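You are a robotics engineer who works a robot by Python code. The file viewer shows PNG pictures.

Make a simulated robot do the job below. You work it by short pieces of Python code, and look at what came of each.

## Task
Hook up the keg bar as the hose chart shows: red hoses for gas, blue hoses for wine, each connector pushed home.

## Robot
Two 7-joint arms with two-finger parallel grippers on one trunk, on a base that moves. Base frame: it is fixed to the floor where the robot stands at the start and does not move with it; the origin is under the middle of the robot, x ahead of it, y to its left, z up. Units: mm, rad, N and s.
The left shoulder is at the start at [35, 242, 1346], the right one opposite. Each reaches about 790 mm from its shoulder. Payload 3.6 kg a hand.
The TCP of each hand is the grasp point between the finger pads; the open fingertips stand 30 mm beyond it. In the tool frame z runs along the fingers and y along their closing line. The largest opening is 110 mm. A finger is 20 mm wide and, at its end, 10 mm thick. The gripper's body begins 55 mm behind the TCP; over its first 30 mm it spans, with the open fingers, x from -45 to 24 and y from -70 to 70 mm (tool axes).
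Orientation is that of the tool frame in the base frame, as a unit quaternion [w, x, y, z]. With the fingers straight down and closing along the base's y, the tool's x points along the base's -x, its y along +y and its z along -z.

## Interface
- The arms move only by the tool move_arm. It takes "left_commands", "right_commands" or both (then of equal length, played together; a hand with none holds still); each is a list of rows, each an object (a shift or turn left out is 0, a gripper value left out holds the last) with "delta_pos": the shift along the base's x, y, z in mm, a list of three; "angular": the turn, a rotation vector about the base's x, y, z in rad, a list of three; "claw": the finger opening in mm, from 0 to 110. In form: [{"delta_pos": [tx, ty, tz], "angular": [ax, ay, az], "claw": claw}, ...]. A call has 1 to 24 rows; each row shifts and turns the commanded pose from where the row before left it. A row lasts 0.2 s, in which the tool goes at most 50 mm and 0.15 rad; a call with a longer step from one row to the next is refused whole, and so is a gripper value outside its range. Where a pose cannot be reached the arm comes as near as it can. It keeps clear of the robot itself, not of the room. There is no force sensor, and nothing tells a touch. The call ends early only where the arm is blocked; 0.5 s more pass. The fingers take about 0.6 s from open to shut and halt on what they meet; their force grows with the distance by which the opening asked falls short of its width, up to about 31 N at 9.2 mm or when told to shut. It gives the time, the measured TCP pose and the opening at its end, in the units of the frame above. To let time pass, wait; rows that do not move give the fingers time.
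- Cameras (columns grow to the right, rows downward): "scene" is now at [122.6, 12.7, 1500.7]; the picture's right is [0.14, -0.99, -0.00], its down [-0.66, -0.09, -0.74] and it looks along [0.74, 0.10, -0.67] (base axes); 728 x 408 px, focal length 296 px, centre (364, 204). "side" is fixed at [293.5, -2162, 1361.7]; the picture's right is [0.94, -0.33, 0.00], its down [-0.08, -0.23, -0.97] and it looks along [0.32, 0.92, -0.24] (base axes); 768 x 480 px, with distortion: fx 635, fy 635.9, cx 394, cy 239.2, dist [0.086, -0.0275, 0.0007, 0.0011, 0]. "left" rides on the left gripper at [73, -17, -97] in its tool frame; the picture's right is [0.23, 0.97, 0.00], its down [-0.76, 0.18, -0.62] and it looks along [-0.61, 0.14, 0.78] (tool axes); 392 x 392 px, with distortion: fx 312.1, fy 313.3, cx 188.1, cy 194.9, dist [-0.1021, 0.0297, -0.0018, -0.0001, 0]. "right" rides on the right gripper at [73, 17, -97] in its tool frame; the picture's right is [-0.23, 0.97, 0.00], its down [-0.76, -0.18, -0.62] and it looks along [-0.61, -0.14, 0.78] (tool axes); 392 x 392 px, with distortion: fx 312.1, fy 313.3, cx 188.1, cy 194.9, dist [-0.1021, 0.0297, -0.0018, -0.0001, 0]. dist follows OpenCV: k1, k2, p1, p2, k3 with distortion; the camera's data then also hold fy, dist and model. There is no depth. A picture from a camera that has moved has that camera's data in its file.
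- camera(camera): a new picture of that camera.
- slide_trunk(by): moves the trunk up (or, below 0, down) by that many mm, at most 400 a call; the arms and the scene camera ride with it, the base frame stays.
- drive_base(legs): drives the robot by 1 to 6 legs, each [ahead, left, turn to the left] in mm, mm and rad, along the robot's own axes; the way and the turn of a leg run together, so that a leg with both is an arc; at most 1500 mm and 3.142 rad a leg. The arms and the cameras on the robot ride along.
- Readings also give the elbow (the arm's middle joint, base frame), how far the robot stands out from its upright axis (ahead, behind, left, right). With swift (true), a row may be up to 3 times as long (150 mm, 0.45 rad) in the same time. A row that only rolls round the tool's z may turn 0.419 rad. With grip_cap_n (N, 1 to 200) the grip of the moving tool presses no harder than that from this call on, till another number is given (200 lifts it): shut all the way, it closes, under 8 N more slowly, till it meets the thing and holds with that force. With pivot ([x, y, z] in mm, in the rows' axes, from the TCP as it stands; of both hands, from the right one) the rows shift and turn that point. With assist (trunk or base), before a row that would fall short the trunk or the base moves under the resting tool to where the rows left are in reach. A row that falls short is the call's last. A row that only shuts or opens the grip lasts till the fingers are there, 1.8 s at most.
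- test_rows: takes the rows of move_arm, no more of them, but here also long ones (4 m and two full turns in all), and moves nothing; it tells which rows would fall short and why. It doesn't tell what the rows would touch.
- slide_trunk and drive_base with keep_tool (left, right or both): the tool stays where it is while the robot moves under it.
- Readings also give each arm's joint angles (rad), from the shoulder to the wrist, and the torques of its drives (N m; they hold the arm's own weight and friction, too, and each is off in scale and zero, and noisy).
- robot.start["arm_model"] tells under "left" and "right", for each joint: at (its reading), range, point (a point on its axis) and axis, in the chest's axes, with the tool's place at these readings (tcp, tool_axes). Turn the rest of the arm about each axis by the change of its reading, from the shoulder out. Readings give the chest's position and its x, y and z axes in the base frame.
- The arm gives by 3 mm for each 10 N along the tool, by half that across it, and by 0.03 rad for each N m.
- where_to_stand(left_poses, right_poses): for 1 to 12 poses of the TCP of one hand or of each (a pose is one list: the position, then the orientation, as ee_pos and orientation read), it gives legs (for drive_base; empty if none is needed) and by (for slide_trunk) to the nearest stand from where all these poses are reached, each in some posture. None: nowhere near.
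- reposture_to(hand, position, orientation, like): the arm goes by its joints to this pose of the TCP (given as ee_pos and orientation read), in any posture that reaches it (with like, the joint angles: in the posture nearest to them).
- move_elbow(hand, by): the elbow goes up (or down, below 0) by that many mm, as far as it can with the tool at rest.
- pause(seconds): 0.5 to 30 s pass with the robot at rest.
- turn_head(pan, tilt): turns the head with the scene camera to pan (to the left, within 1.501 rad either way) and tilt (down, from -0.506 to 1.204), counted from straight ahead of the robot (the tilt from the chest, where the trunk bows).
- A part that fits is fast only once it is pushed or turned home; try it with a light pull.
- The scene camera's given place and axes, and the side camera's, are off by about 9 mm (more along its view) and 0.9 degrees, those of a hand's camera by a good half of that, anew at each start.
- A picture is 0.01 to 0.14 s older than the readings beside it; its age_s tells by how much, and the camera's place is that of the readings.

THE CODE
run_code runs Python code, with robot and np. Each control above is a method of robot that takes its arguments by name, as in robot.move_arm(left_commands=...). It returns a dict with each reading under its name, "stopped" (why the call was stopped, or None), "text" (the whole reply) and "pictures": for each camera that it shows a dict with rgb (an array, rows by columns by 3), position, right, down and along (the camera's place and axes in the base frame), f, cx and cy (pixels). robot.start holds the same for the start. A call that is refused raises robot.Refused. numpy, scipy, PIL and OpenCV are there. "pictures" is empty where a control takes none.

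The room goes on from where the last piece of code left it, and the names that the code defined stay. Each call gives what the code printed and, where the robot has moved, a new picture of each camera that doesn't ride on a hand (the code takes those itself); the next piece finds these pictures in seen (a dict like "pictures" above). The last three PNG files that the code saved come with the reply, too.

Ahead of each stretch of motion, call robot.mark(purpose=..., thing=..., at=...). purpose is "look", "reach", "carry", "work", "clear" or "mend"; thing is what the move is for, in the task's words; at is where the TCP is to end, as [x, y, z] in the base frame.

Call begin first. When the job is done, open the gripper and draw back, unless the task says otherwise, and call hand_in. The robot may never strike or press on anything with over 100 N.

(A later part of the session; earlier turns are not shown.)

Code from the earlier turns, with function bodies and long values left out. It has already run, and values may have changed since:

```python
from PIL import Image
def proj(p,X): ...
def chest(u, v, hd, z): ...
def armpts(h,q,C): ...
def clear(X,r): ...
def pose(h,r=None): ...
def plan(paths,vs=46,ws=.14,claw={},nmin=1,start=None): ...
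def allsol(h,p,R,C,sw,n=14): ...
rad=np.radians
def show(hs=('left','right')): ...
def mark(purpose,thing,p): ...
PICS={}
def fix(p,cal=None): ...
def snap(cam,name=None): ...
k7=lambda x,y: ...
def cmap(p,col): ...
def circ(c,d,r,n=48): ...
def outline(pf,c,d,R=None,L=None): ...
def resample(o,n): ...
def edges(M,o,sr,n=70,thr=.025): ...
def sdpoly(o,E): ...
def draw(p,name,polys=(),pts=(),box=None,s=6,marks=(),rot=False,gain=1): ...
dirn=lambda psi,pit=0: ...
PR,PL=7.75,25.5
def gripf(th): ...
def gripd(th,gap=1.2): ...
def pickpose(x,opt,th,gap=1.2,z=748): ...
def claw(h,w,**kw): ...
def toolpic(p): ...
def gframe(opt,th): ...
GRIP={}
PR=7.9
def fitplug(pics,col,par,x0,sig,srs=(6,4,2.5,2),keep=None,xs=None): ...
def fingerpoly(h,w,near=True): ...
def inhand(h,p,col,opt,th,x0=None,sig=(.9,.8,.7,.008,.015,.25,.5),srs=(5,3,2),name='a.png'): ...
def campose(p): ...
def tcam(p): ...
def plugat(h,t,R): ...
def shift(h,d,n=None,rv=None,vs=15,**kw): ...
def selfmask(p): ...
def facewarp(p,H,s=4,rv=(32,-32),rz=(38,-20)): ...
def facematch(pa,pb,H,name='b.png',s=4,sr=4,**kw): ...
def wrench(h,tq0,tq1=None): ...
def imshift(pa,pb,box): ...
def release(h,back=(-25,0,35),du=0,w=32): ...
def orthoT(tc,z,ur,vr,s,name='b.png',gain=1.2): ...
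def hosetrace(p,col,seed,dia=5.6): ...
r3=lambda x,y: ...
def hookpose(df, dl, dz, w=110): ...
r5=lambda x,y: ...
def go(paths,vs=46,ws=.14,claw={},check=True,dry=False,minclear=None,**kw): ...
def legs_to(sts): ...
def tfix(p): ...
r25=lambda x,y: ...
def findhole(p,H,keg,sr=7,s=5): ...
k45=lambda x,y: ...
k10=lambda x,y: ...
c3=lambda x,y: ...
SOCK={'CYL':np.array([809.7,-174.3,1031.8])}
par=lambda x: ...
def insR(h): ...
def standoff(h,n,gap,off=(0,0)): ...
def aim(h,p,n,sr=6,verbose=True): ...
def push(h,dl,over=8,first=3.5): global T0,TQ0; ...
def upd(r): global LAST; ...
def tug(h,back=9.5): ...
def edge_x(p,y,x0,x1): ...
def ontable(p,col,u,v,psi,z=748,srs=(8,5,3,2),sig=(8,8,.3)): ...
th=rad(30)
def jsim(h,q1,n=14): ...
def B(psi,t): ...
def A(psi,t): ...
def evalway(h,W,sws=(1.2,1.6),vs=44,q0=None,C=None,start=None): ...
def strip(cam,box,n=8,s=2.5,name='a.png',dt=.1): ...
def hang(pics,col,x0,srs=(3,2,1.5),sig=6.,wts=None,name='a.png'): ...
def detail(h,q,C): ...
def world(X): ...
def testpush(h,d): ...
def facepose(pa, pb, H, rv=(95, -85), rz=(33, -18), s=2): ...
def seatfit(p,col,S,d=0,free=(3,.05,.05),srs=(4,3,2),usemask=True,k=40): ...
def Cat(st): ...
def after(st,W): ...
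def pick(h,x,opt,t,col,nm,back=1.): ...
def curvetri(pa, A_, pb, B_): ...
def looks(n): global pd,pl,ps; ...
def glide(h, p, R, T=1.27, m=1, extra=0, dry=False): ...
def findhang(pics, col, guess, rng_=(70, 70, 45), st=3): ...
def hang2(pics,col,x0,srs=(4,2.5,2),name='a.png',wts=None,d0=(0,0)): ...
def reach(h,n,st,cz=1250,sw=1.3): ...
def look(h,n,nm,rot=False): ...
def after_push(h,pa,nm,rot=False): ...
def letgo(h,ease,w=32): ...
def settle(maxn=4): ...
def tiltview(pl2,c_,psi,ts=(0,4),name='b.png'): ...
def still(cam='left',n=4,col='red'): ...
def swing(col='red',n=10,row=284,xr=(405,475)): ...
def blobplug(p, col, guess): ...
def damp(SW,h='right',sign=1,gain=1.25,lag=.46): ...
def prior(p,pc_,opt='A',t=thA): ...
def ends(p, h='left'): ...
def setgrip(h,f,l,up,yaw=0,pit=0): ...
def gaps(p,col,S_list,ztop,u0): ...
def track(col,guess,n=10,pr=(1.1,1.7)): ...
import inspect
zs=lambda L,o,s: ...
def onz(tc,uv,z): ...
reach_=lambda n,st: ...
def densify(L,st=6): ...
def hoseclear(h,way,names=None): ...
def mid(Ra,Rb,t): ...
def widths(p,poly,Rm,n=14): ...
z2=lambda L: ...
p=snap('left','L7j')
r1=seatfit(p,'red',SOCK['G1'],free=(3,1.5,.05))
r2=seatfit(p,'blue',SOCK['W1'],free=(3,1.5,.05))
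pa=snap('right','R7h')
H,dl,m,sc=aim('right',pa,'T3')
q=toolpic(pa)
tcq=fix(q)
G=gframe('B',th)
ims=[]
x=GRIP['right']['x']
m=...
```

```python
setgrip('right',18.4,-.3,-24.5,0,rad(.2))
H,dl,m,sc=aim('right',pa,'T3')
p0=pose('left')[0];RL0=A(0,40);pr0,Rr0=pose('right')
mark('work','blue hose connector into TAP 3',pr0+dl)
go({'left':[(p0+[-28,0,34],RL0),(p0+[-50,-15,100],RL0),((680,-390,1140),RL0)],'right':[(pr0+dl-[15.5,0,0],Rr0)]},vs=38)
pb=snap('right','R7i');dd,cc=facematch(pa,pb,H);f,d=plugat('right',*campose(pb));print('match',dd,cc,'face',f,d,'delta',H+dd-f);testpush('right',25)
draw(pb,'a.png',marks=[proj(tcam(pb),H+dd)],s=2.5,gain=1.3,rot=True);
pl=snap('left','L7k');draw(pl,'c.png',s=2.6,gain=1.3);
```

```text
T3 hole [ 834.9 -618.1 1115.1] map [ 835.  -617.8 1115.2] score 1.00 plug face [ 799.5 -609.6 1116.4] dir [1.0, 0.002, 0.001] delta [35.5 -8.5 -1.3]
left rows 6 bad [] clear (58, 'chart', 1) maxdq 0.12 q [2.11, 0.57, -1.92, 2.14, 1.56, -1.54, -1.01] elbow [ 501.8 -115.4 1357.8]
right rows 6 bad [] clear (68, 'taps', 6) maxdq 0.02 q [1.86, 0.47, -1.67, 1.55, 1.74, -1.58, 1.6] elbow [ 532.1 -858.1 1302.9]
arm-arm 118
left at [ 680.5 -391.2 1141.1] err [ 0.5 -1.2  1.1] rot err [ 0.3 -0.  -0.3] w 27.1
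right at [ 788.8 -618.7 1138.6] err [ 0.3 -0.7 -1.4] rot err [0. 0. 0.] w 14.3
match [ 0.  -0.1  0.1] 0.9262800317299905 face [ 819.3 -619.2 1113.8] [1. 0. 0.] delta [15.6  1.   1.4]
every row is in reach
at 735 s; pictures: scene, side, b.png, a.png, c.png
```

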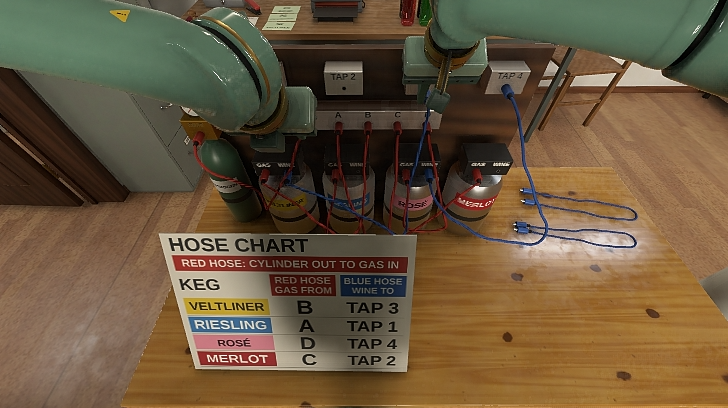

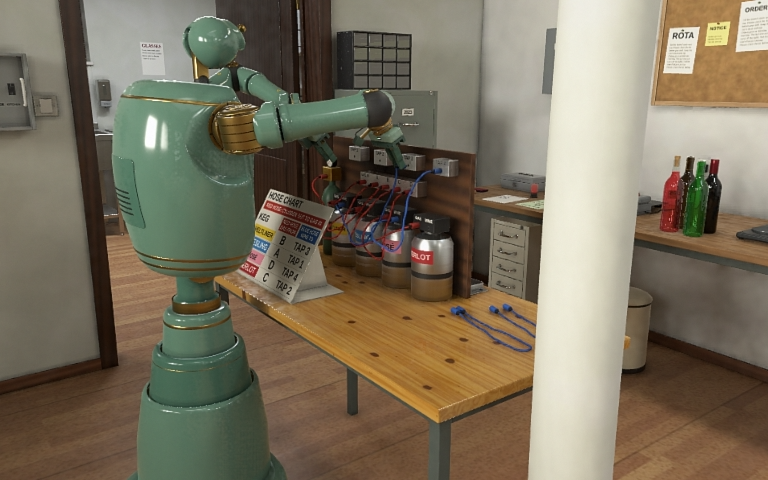

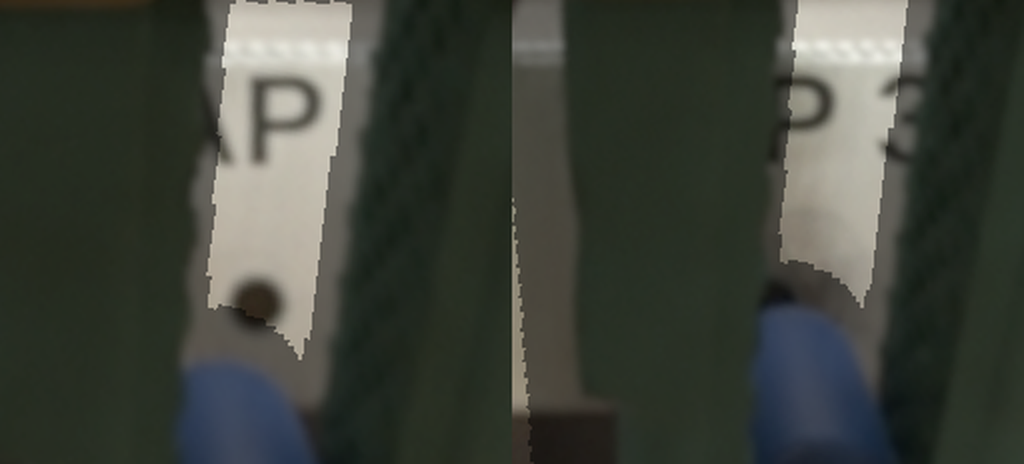

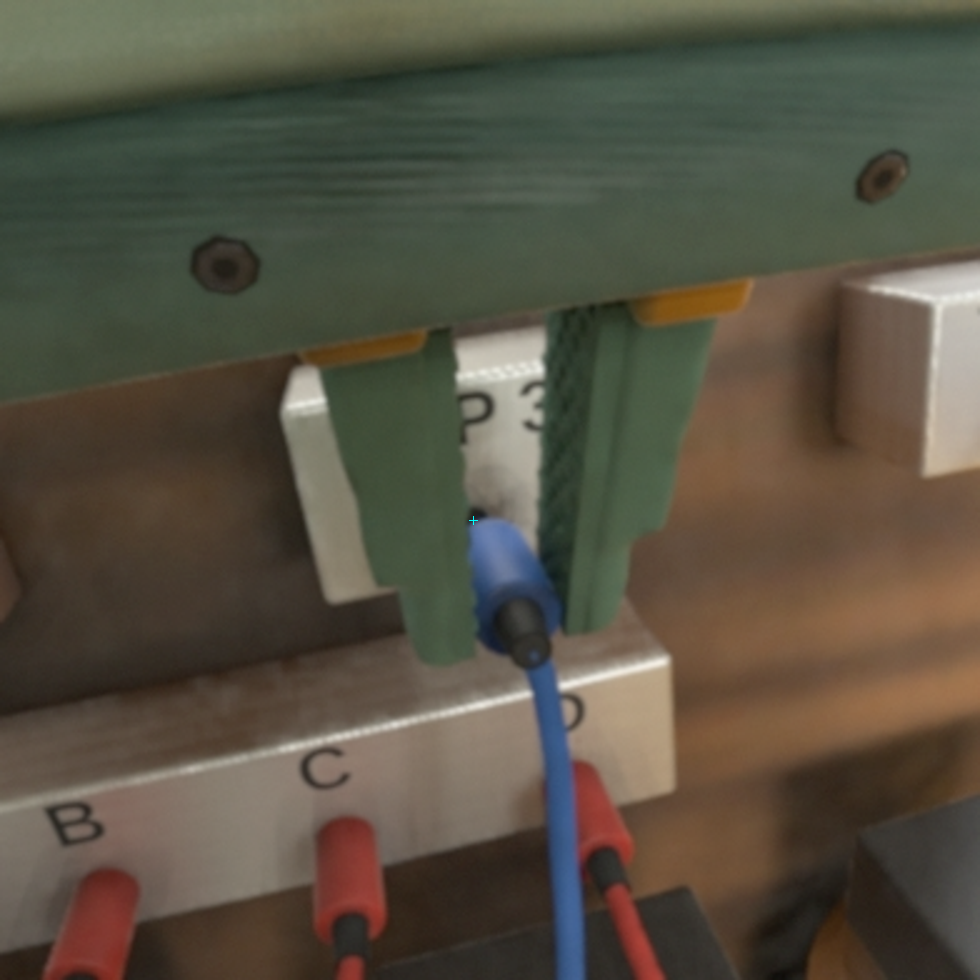

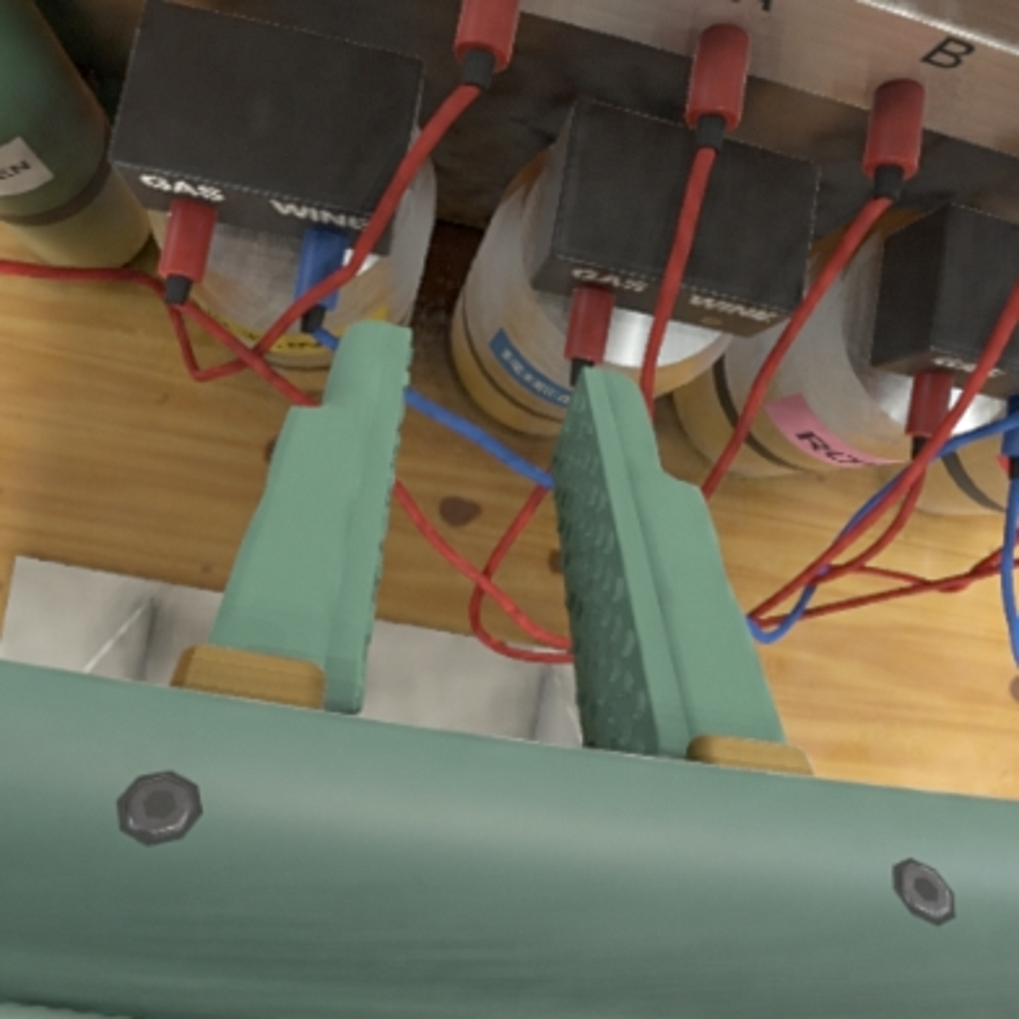

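```python
dl=H+dd-f
push('right',[dl[0]+.3,dl[1],dl[2]-.2],over=9.5,first=3.5)
pc_=after_push('right',pb,'R7j',rot=True);show()
```

```text
right asked 25.4 moved [15.8  1.2  1.8] force [22.4  3.6  1.3] w 14.3
face [ 835.  -618.  1115.8] plug shift in grip [-0.08, -1.35, 0.79]
t 736.5 stand [192.964, -497.423, -0.002] chest [ 223.7 -502.4 1254.1]
left [ 674.8 -391.2 1143.1] yaw of y -0.4 tilt 40.0 w 27.1 q [2.15, 0.55, -1.98, 2.14, 1.55, -1.48, -1.01] sw 2.03 elbow [ 499.5 -120.1 1374.6] (156, 'chart')
right [ 804.6 -617.5 1140.4] yaw of y -180.0 tilt -28.9 w 14.3 q [1.82, 0.42, -1.64, 1.44, 1.75, -1.59, 1.53] sw 1.69 elbow [ 539.1 -845.9 1297.5] (60, 'taps')
at 736 s; pictures: scene, side, a.png
```

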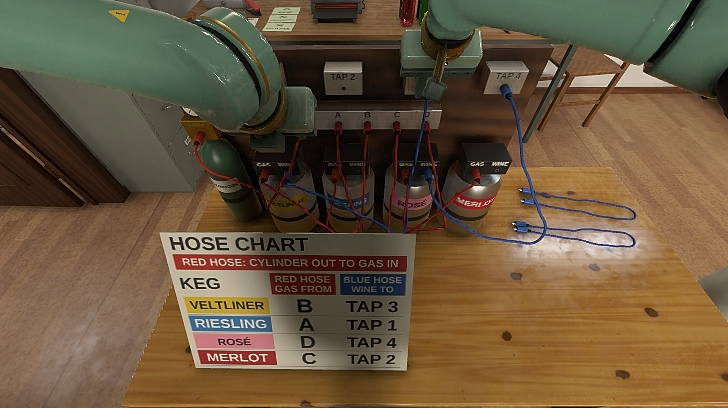

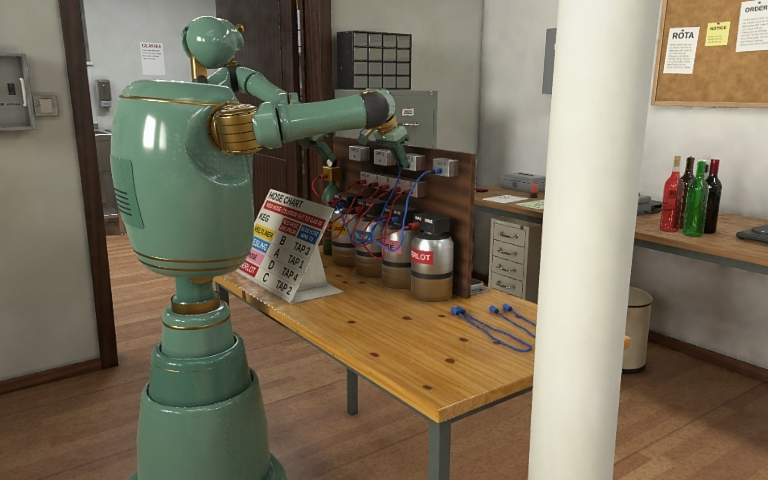

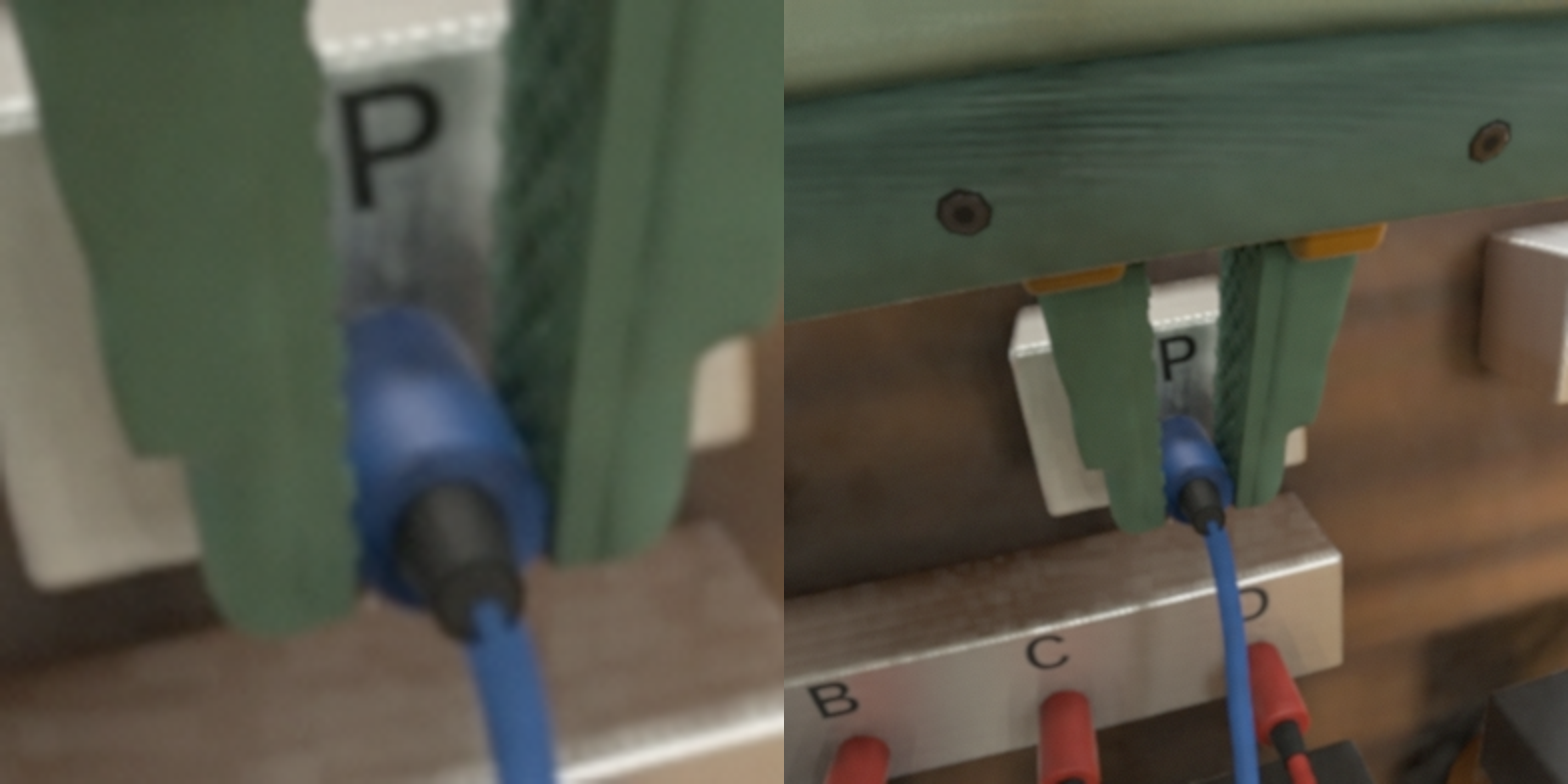

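```python
mark('clear','blue hose connector in TAP 3',pose('right')[0]+[-100,-60,70])
letgo('right',8.5,w=32)
pr=snap('right','R7k');r=seatfit(pr,'blue',SOCK['T3'],free=(3,1,1));print(r[:2]);Image.fromarray(r[2][::-1,::-1]).save('c.png')
S7a=PICS['S7e'];pd=snap('side')
PX={}
for nm,g_ in dict(b1n=(767,-927,rad(85)),b1f=(785,-930,rad(85)),b2n=(863,-978,rad(80)),b2f=(905,-988,rad(80))).items():
    x,o,E,e=ontable(PICS['S7a'],'blue',*g_,srs=(2,1.5));print(nm,x[:2],np.degrees(x[2]),e);PX[nm]=x
def solsat(h,p_,R_,st,cz,sws=(1.0,1.5)):
    Cp=chest(st[0]+36*np.cos(st[2]),st[1]+36*np.sin(st[2]),st[2],cz);out=[]
    for sw in sws:
        s=[q for q in allsol(h,p_,R_,Cp,sw,6) if q[5]<0 and q[1]<1.9]
        out.append((np.round(s[0],2).tolist(),clear(*armpts(h,s[0],Cp)[:2])) if s else None)
    return out
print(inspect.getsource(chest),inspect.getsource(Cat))
pin=np.array([763,-972,771.5])
for st,cz in[([190,-790,0],1250),([190,-790,.25],1250),([200,-790,.45],1250)]:
    print(st,'pinch',solsat('right',pin,B(85,30),st,cz))
    print(st,'b2n',solsat('right',*pickpose(PX['b2n'],'B',th),st,cz))
```

```text
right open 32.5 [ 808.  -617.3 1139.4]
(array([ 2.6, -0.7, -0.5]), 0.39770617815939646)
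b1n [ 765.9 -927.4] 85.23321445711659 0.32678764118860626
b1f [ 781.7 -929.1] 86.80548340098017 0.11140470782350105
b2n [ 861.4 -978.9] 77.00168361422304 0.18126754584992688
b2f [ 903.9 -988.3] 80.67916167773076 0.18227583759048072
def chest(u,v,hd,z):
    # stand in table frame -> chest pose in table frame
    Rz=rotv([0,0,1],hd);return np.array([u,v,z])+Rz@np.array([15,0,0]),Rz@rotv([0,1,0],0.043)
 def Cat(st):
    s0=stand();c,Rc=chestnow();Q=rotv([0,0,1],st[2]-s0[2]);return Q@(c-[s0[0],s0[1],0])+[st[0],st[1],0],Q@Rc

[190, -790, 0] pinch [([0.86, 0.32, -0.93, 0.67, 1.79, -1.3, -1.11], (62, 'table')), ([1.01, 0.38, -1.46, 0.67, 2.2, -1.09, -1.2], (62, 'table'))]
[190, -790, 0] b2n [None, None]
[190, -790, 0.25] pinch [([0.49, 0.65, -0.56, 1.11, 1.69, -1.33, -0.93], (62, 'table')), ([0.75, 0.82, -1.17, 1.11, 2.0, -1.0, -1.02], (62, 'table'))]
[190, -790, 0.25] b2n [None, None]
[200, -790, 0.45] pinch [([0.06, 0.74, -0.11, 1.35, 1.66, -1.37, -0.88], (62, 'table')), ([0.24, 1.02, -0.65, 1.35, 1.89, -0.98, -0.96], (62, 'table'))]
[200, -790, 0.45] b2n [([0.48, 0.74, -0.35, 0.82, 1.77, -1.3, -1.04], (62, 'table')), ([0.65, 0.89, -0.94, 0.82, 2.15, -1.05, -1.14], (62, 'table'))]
at 738 s; pictures: scene, side, c.png
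```

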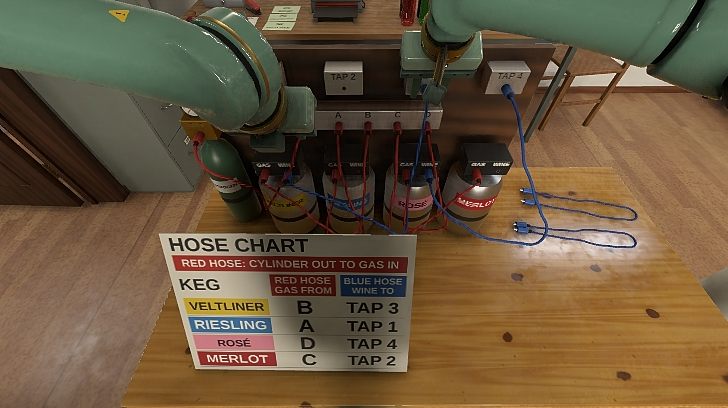

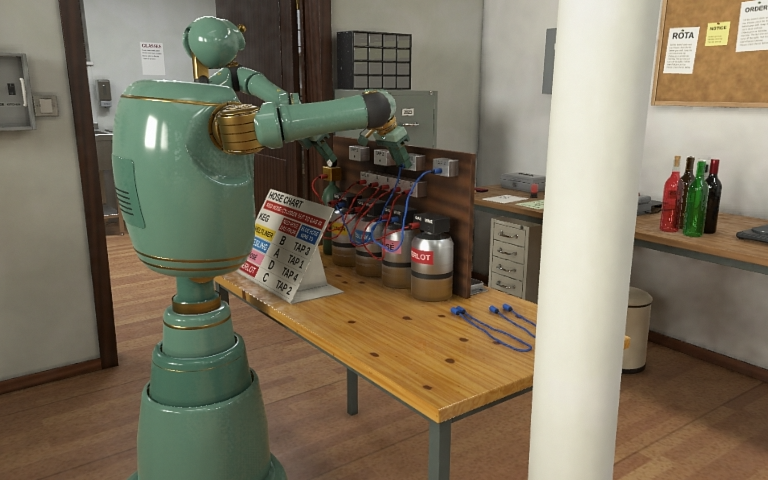

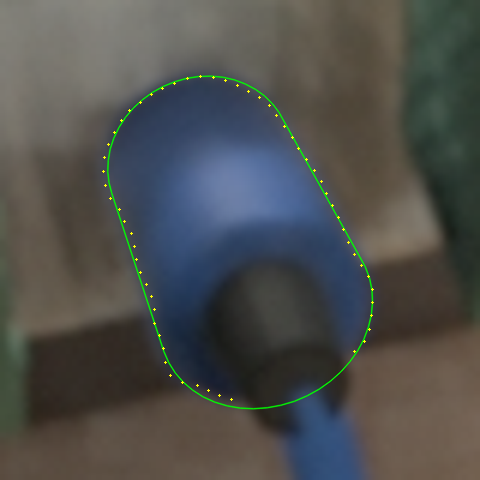

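```python
p0=pose('right')[0];RB=B(0,30)
go({'right':[(p0+[-30,0,34],RB),((690,-690,1195),B(18,30))]},vs=40)
mark('reach','third blue hose',pin)
r=upd(robot.drive_base(legs=legs_to([[192,-795,.12]])));print(r['stopped']);show()
ps=snap('scene','S8');pd=snap('side','D8')
for nm in PX:
    x,o,E,e=ontable(ps,'blue',*PX[nm],srs=(2,1.5));print(nm,x[:2],np.degrees(x[2]),e)
orthoT(tfix(ps),745,(700,830),(-890,-1060),7,'a.png');
```

```text
right rows 5 bad [] clear (58, 'taps', 0) maxdq 0.16 q [2.08, 0.88, -1.72, 2.02, 1.93, -1.5, 1.3] elbow [ 449.9 -966.  1336.9]
arm-arm 122
right at [ 685.5 -689.7 1193. ] err [-4.5  0.3 -2. ] rot err [ 0.2 -0.4 -0.3] w 32.5
None
t 741.8 stand [190.661, -790.941, 0.118] chest [ 225.6 -790.  1253.6]
left [ 661.  -623.6 1141.4] yaw of y 6.8 tilt 40.0 w 27.1 q [2.15, 0.55, -1.98, 2.14, 1.55, -1.48, -1.01] sw 2.03 elbow [ 446.5 -375.8 1371.9] (154, 'chart')
right [ 705.9 -920.3 1192.9] yaw of y -155.4 tilt -30.2 w 32.5 q [1.92, 0.89, -1.53, 2.04, 1.92, -1.63, 1.36] sw 1.57 elbow [  512.8 -1225.1  1311. ] (104, 'pillar')
b1n [ 765.9 -927.3] 83.95990408469575 0.29830825195491484
b1f [ 781.3 -929.2] 83.78530778971555 0.15565862441535805
b2n [ 861.5 -978.9] 79.04683453092325 0.20441170296247135
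b2f [ 904.  -988.4] 78.76305771817037 0.14294642137785352
at 742 s; pictures: scene, side, a.png
```

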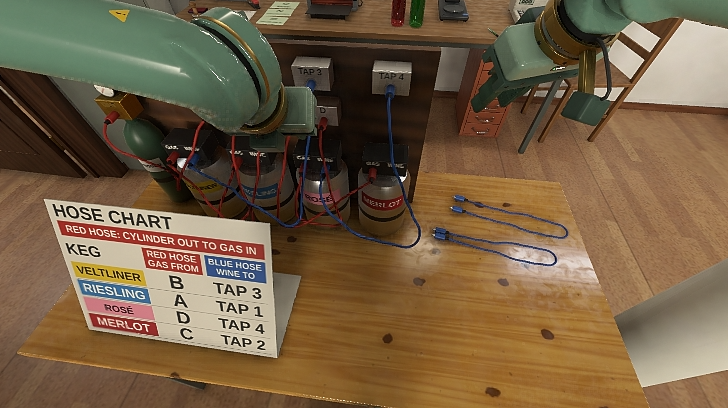

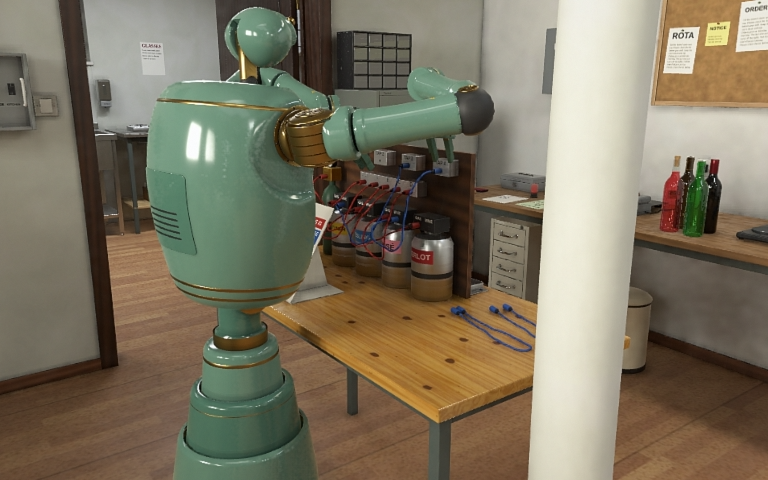

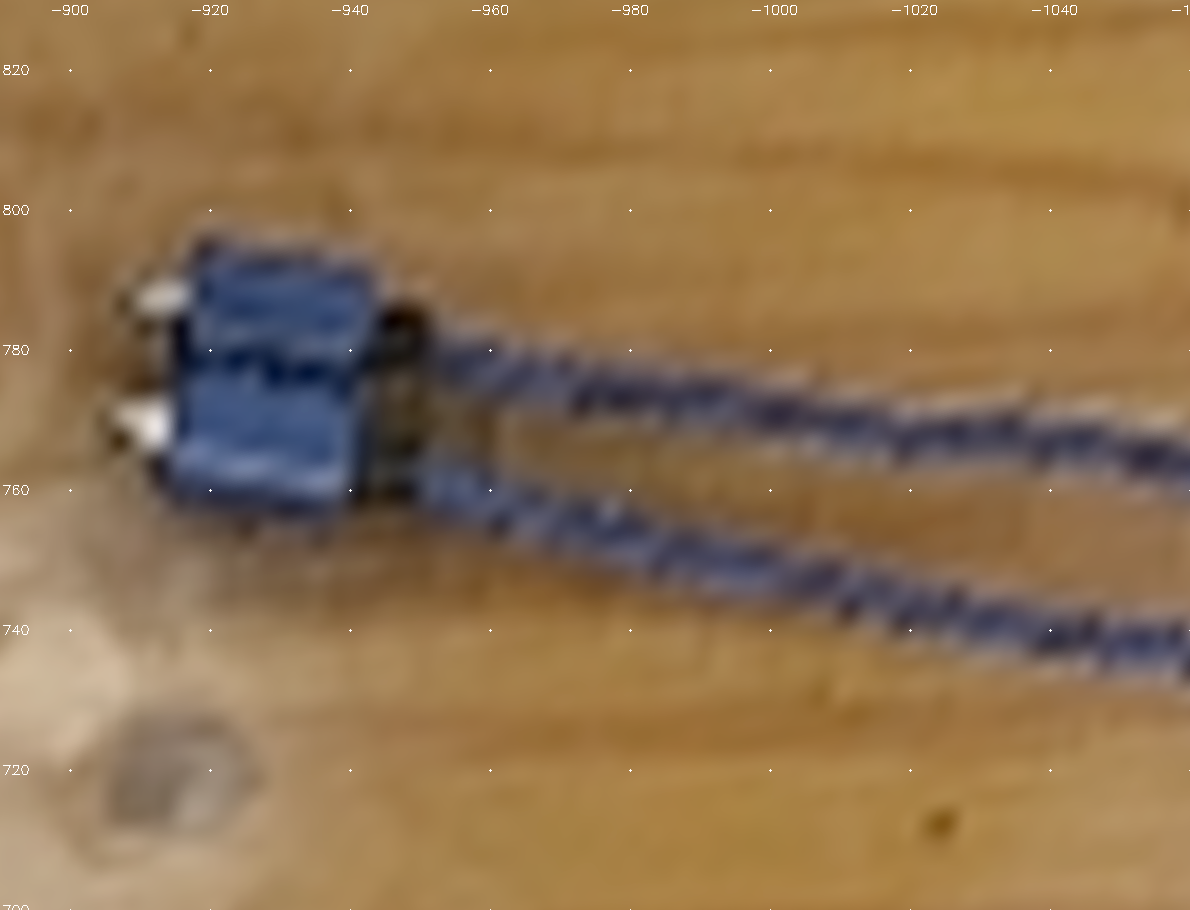

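```python
psP=78;Rp=B(psP,30);dP=dirn(rad(psP));lP=np.array([-dP[1],dP[0],0])
cab=np.array([754.3,-979,0]);pin=cab+lP*7.7+[0,0,772.2];hv=pin-Rp[:,2]*18+[0,0,22]
RW=B(-52,42);pw=np.array([548,-870,1000.]);pl0,Rl0=pose('left')
W={'right':[((715,-975,1050),B(48,30)),(hv+[-5,-10,60],Rp),(hv,Rp)],
   'left':[((610,-700,1130),mid(Rl0,RW,.3)),((560,-800,1070),mid(Rl0,RW,.7)),(pw,RW)]}
cmd,way=plan(W);print(hoseclear('left',way['left'])['W3T4'],hoseclear('right',way['right'])['W3T4'])
mark('reach','third blue hose (behind its near connector)',pin)
go(W,claw={'right':24,'left':38},dry=True)
```

```text
(98, 18, [575.0, -807.0, 1058.0], np.float64(10.0)) (139, 12, [668.0, -984.0, 999.0], np.float64(10.0))
right rows 18 bad [] clear (82, 'pillar', 6) maxdq 0.16 q [1.03, 0.76, -1.44, 1.18, 2.01, -0.93, -0.84] elbow [  496.7 -1195.6  1109.2]
left rows 18 bad [] clear (137, 'gusset', 18) maxdq 0.23 q [1.79, 0.05, -2.06, 2.08, 0.85, -0.99, 1.77] elbow [ 526.8 -520.8 1277. ]
arm-arm 164
at 742 s; pictures: scene, side
```

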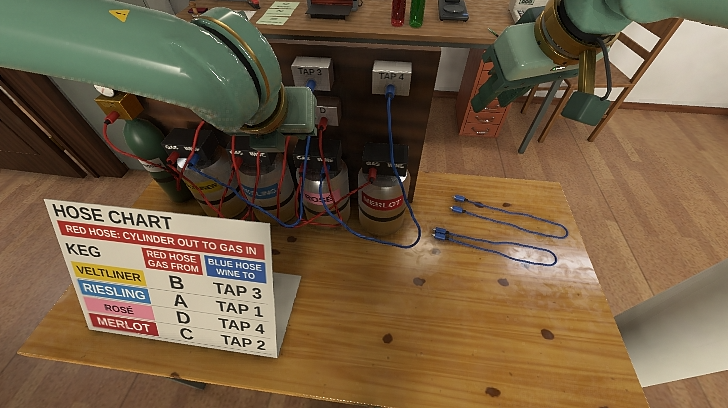

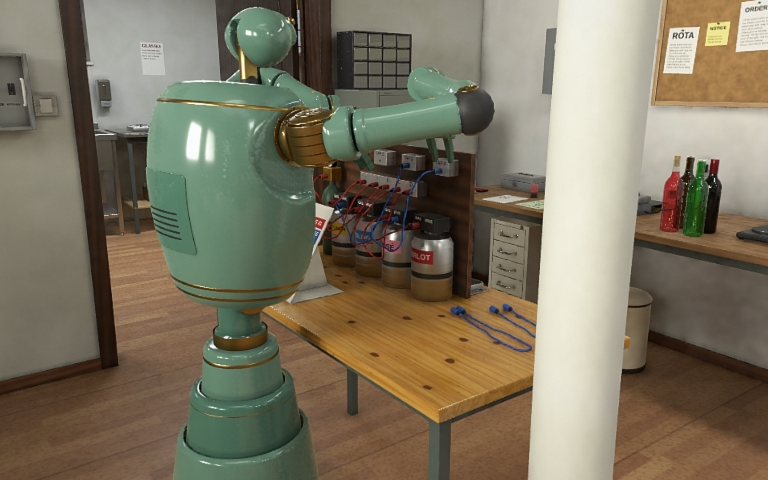

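```python
go(W,claw={'right':24,'left':38},check=False)
pr=snap('right','R8a');draw(pr,'b.png',s=2.5,rot=True);orthoT(tfix(pr),745,(715,805),(-900,-1030),9,'a.png');show()
for nm in('b1n','b1f'):
    x,o,E,e=ontable(pr,'blue',*PX[nm],srs=(4,3,2),sig=(3,3,.1));print(nm,x[:2],np.degrees(x[2]),e,len(E))
```

```text
right at [ 743.7 -984.4  809.7] err [-1.2  1.8 -0.1] rot err [-0.2 -0.1  0.3] w 24.3
left at [ 547.6 -870.8 1000.8] err [-0.4 -0.8  0.8] rot err [ 0.1 -0.2  0. ] w 37.9
t 745.9 stand [190.656, -790.625, 0.118] chest [ 226.6 -789.9 1253.4]
left [ 547.6 -870.8 1000.8] yaw of y 128.0 tilt -42.0 w 37.9 q [1.53, 0.15, -1.84, 2.08, 0.95, -1.21, 1.54] sw 1.69 elbow [ 522.5 -491.7 1201.4] (120, 'gusset')
right [ 743.7 -984.4  809.7] yaw of y -101.7 tilt -29.8 w 24.3 q [1.03, 0.76, -1.43, 1.19, 2.0, -0.93, -0.83] sw 1.57 elbow [  495.  -1196.   1111.3] (100, 'table')
b1n [ 765.7 -927.5] 80.04365082247358 0.5263440102892352 61
b1f [ 784.6 -928. ] 78.28609753318605 0.19353827663491294 25
at 746 s; pictures: scene, side, b.png, a.png
```

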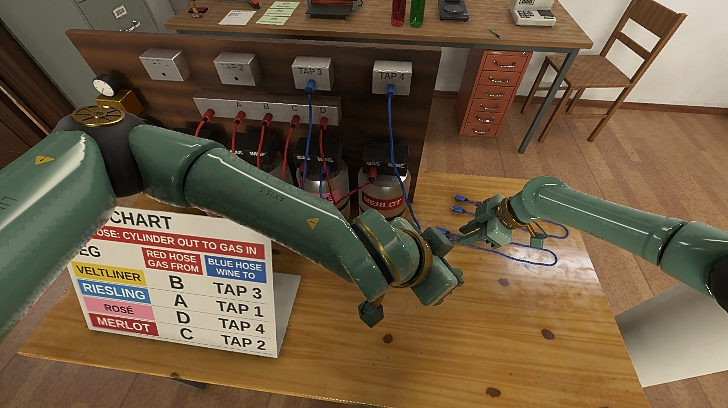

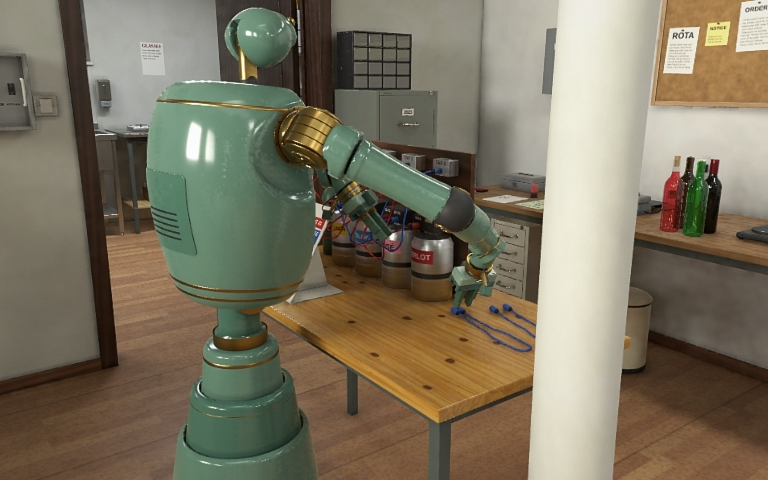

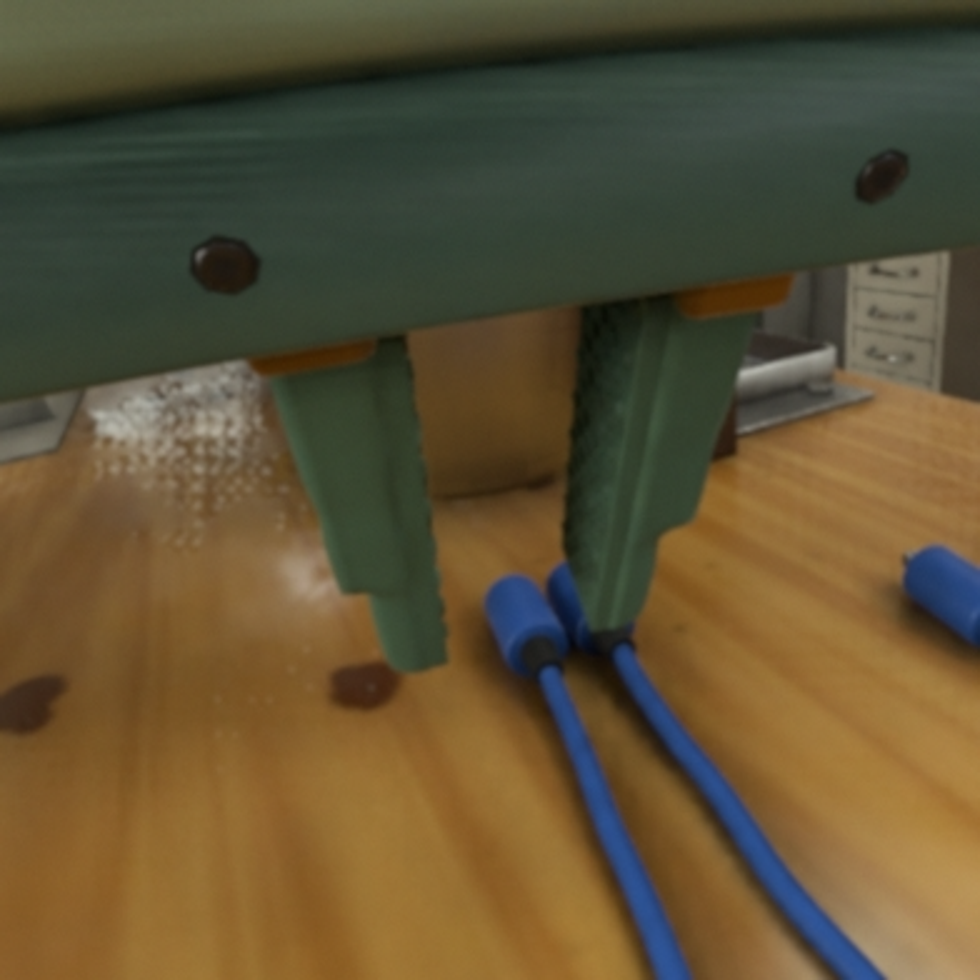

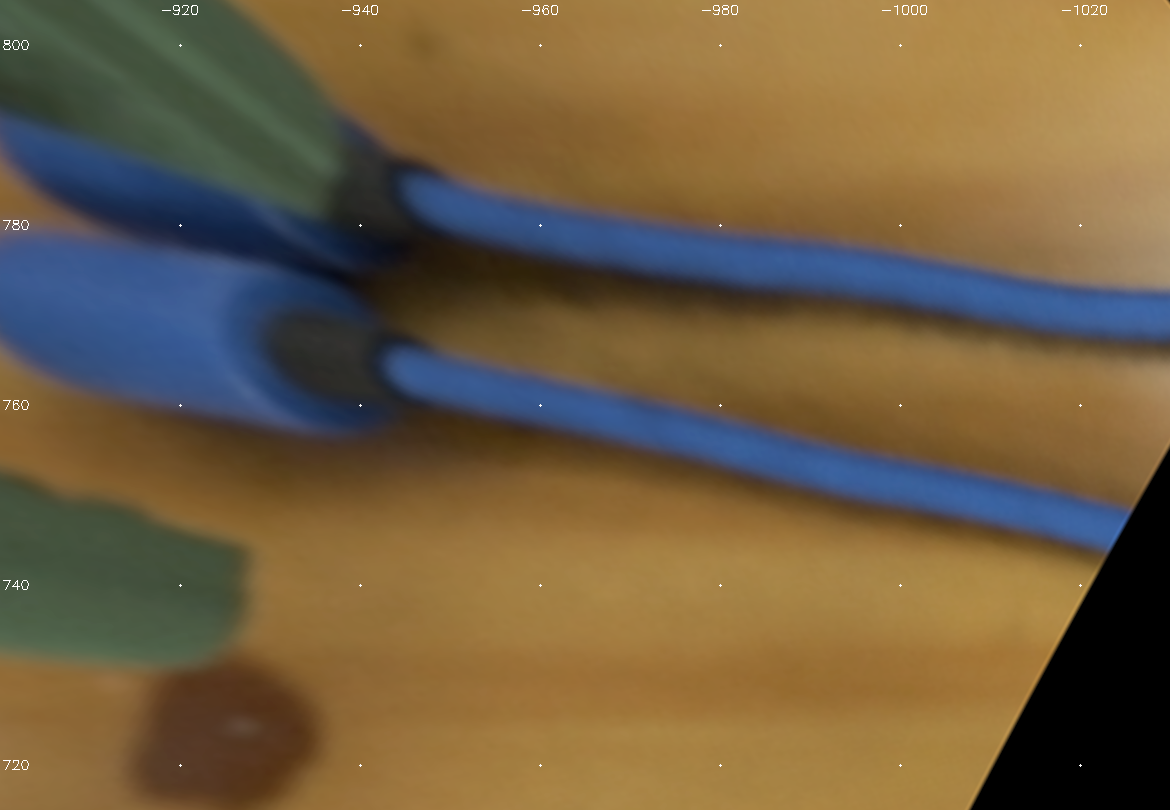

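```python
cab=np.array([756.2,-979,0]);pin=cab+lP*7.2+[0,0,773.0]
go({'right':[(pin,Rp)]},vs=20)
claw('right',0,grip_cap_n=12)
pr=snap('right','R8b');draw(pr,'b.png',s=2.5,rot=True);print(pose('right')[0])
```

```text
right rows 2 bad [] clear (63, 'table', 2) maxdq 0.1 q [0.99, 0.66, -1.44, 1.01, 2.06, -0.89, -0.97] elbow [  503.1 -1168.2  1089.4]
arm-arm 195
right at [ 749.4 -978.2  772.3] err [ 0.2 -0.7 -0.7] rot err [ 0.3  0.1 -0.2] w 24.3
right width 4.1
[ 749.  -978.2  772.6]
at 748 s; pictures: scene, side, b.png
```

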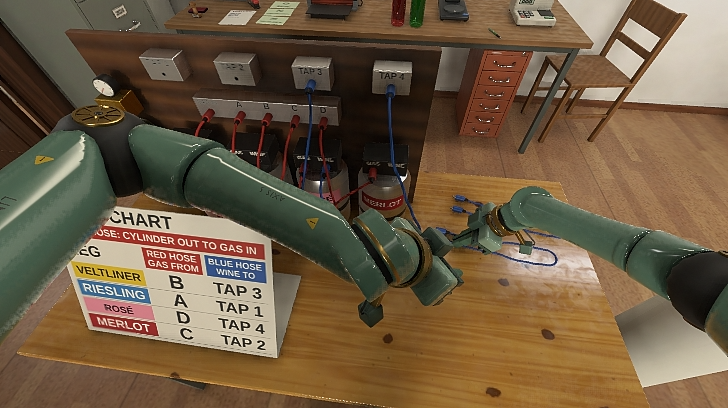

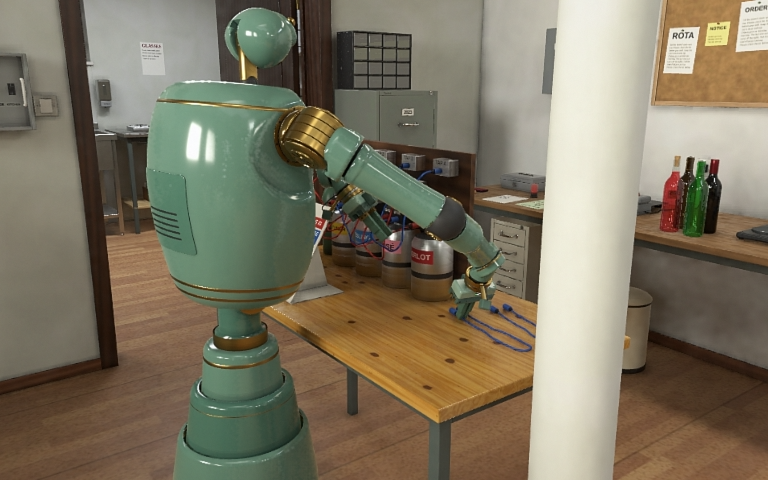

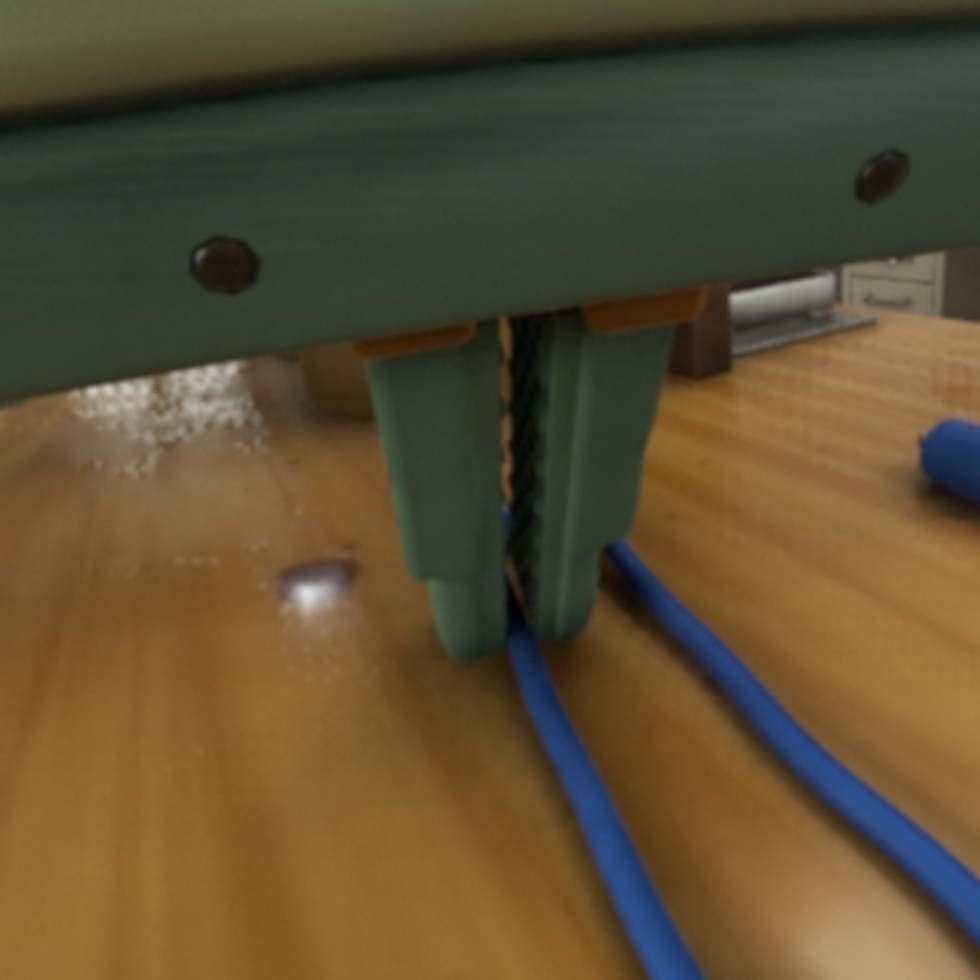

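```python
p0,R0=pose('right');Rq=B(86,30)
mark('carry','third blue hose connector (part it from its twin)',p0+[-50,4,0])
go({'right':[(p0+[-8,0,9],R0),(p0+[-42,3,9],Rq),(p0+[-50,4,0.5],Rq)]},vs=16)
claw('right',34,grip_cap_n=200)
upd(robot.pause(seconds=1))
pr=snap('right','R8c');draw(pr,'b.png',s=2.5,rot=True);pd=snap('side');draw(pd,'c.png',box=(420,280,520,360),s=10)
x,o,E,e=ontable(pr,'blue',706,-924,rad(86),srs=(8,5,3,2),sig=(8,8,.3));print(x[:2],np.degrees(x[2]),e,len(E));c=o.mean(0);draw(pr,'a.png',[o],[E],(c[0]-70,c[1]-70,c[0]+70,c[1]+70),6,rot=True,gain=1.2);
```

```text
right rows 5 bad [] clear (62, 'table', 0) maxdq 0.07 q [0.89, 0.76, -1.36, 1.23, 1.93, -0.93, -0.94] elbow [  477.8 -1197.4  1083.8]
arm-arm 194
right at [ 700.1 -974.9  773.2] err [ 1.1 -0.6  0.1] rot err [0.1 0.1 0.2] w 4.1
right width 34.2
[ 702.1 -922.5] 88.17193355682382 0.20993255389341975 66
at 751 s; pictures: scene, side, b.png, c.png, a.png
```

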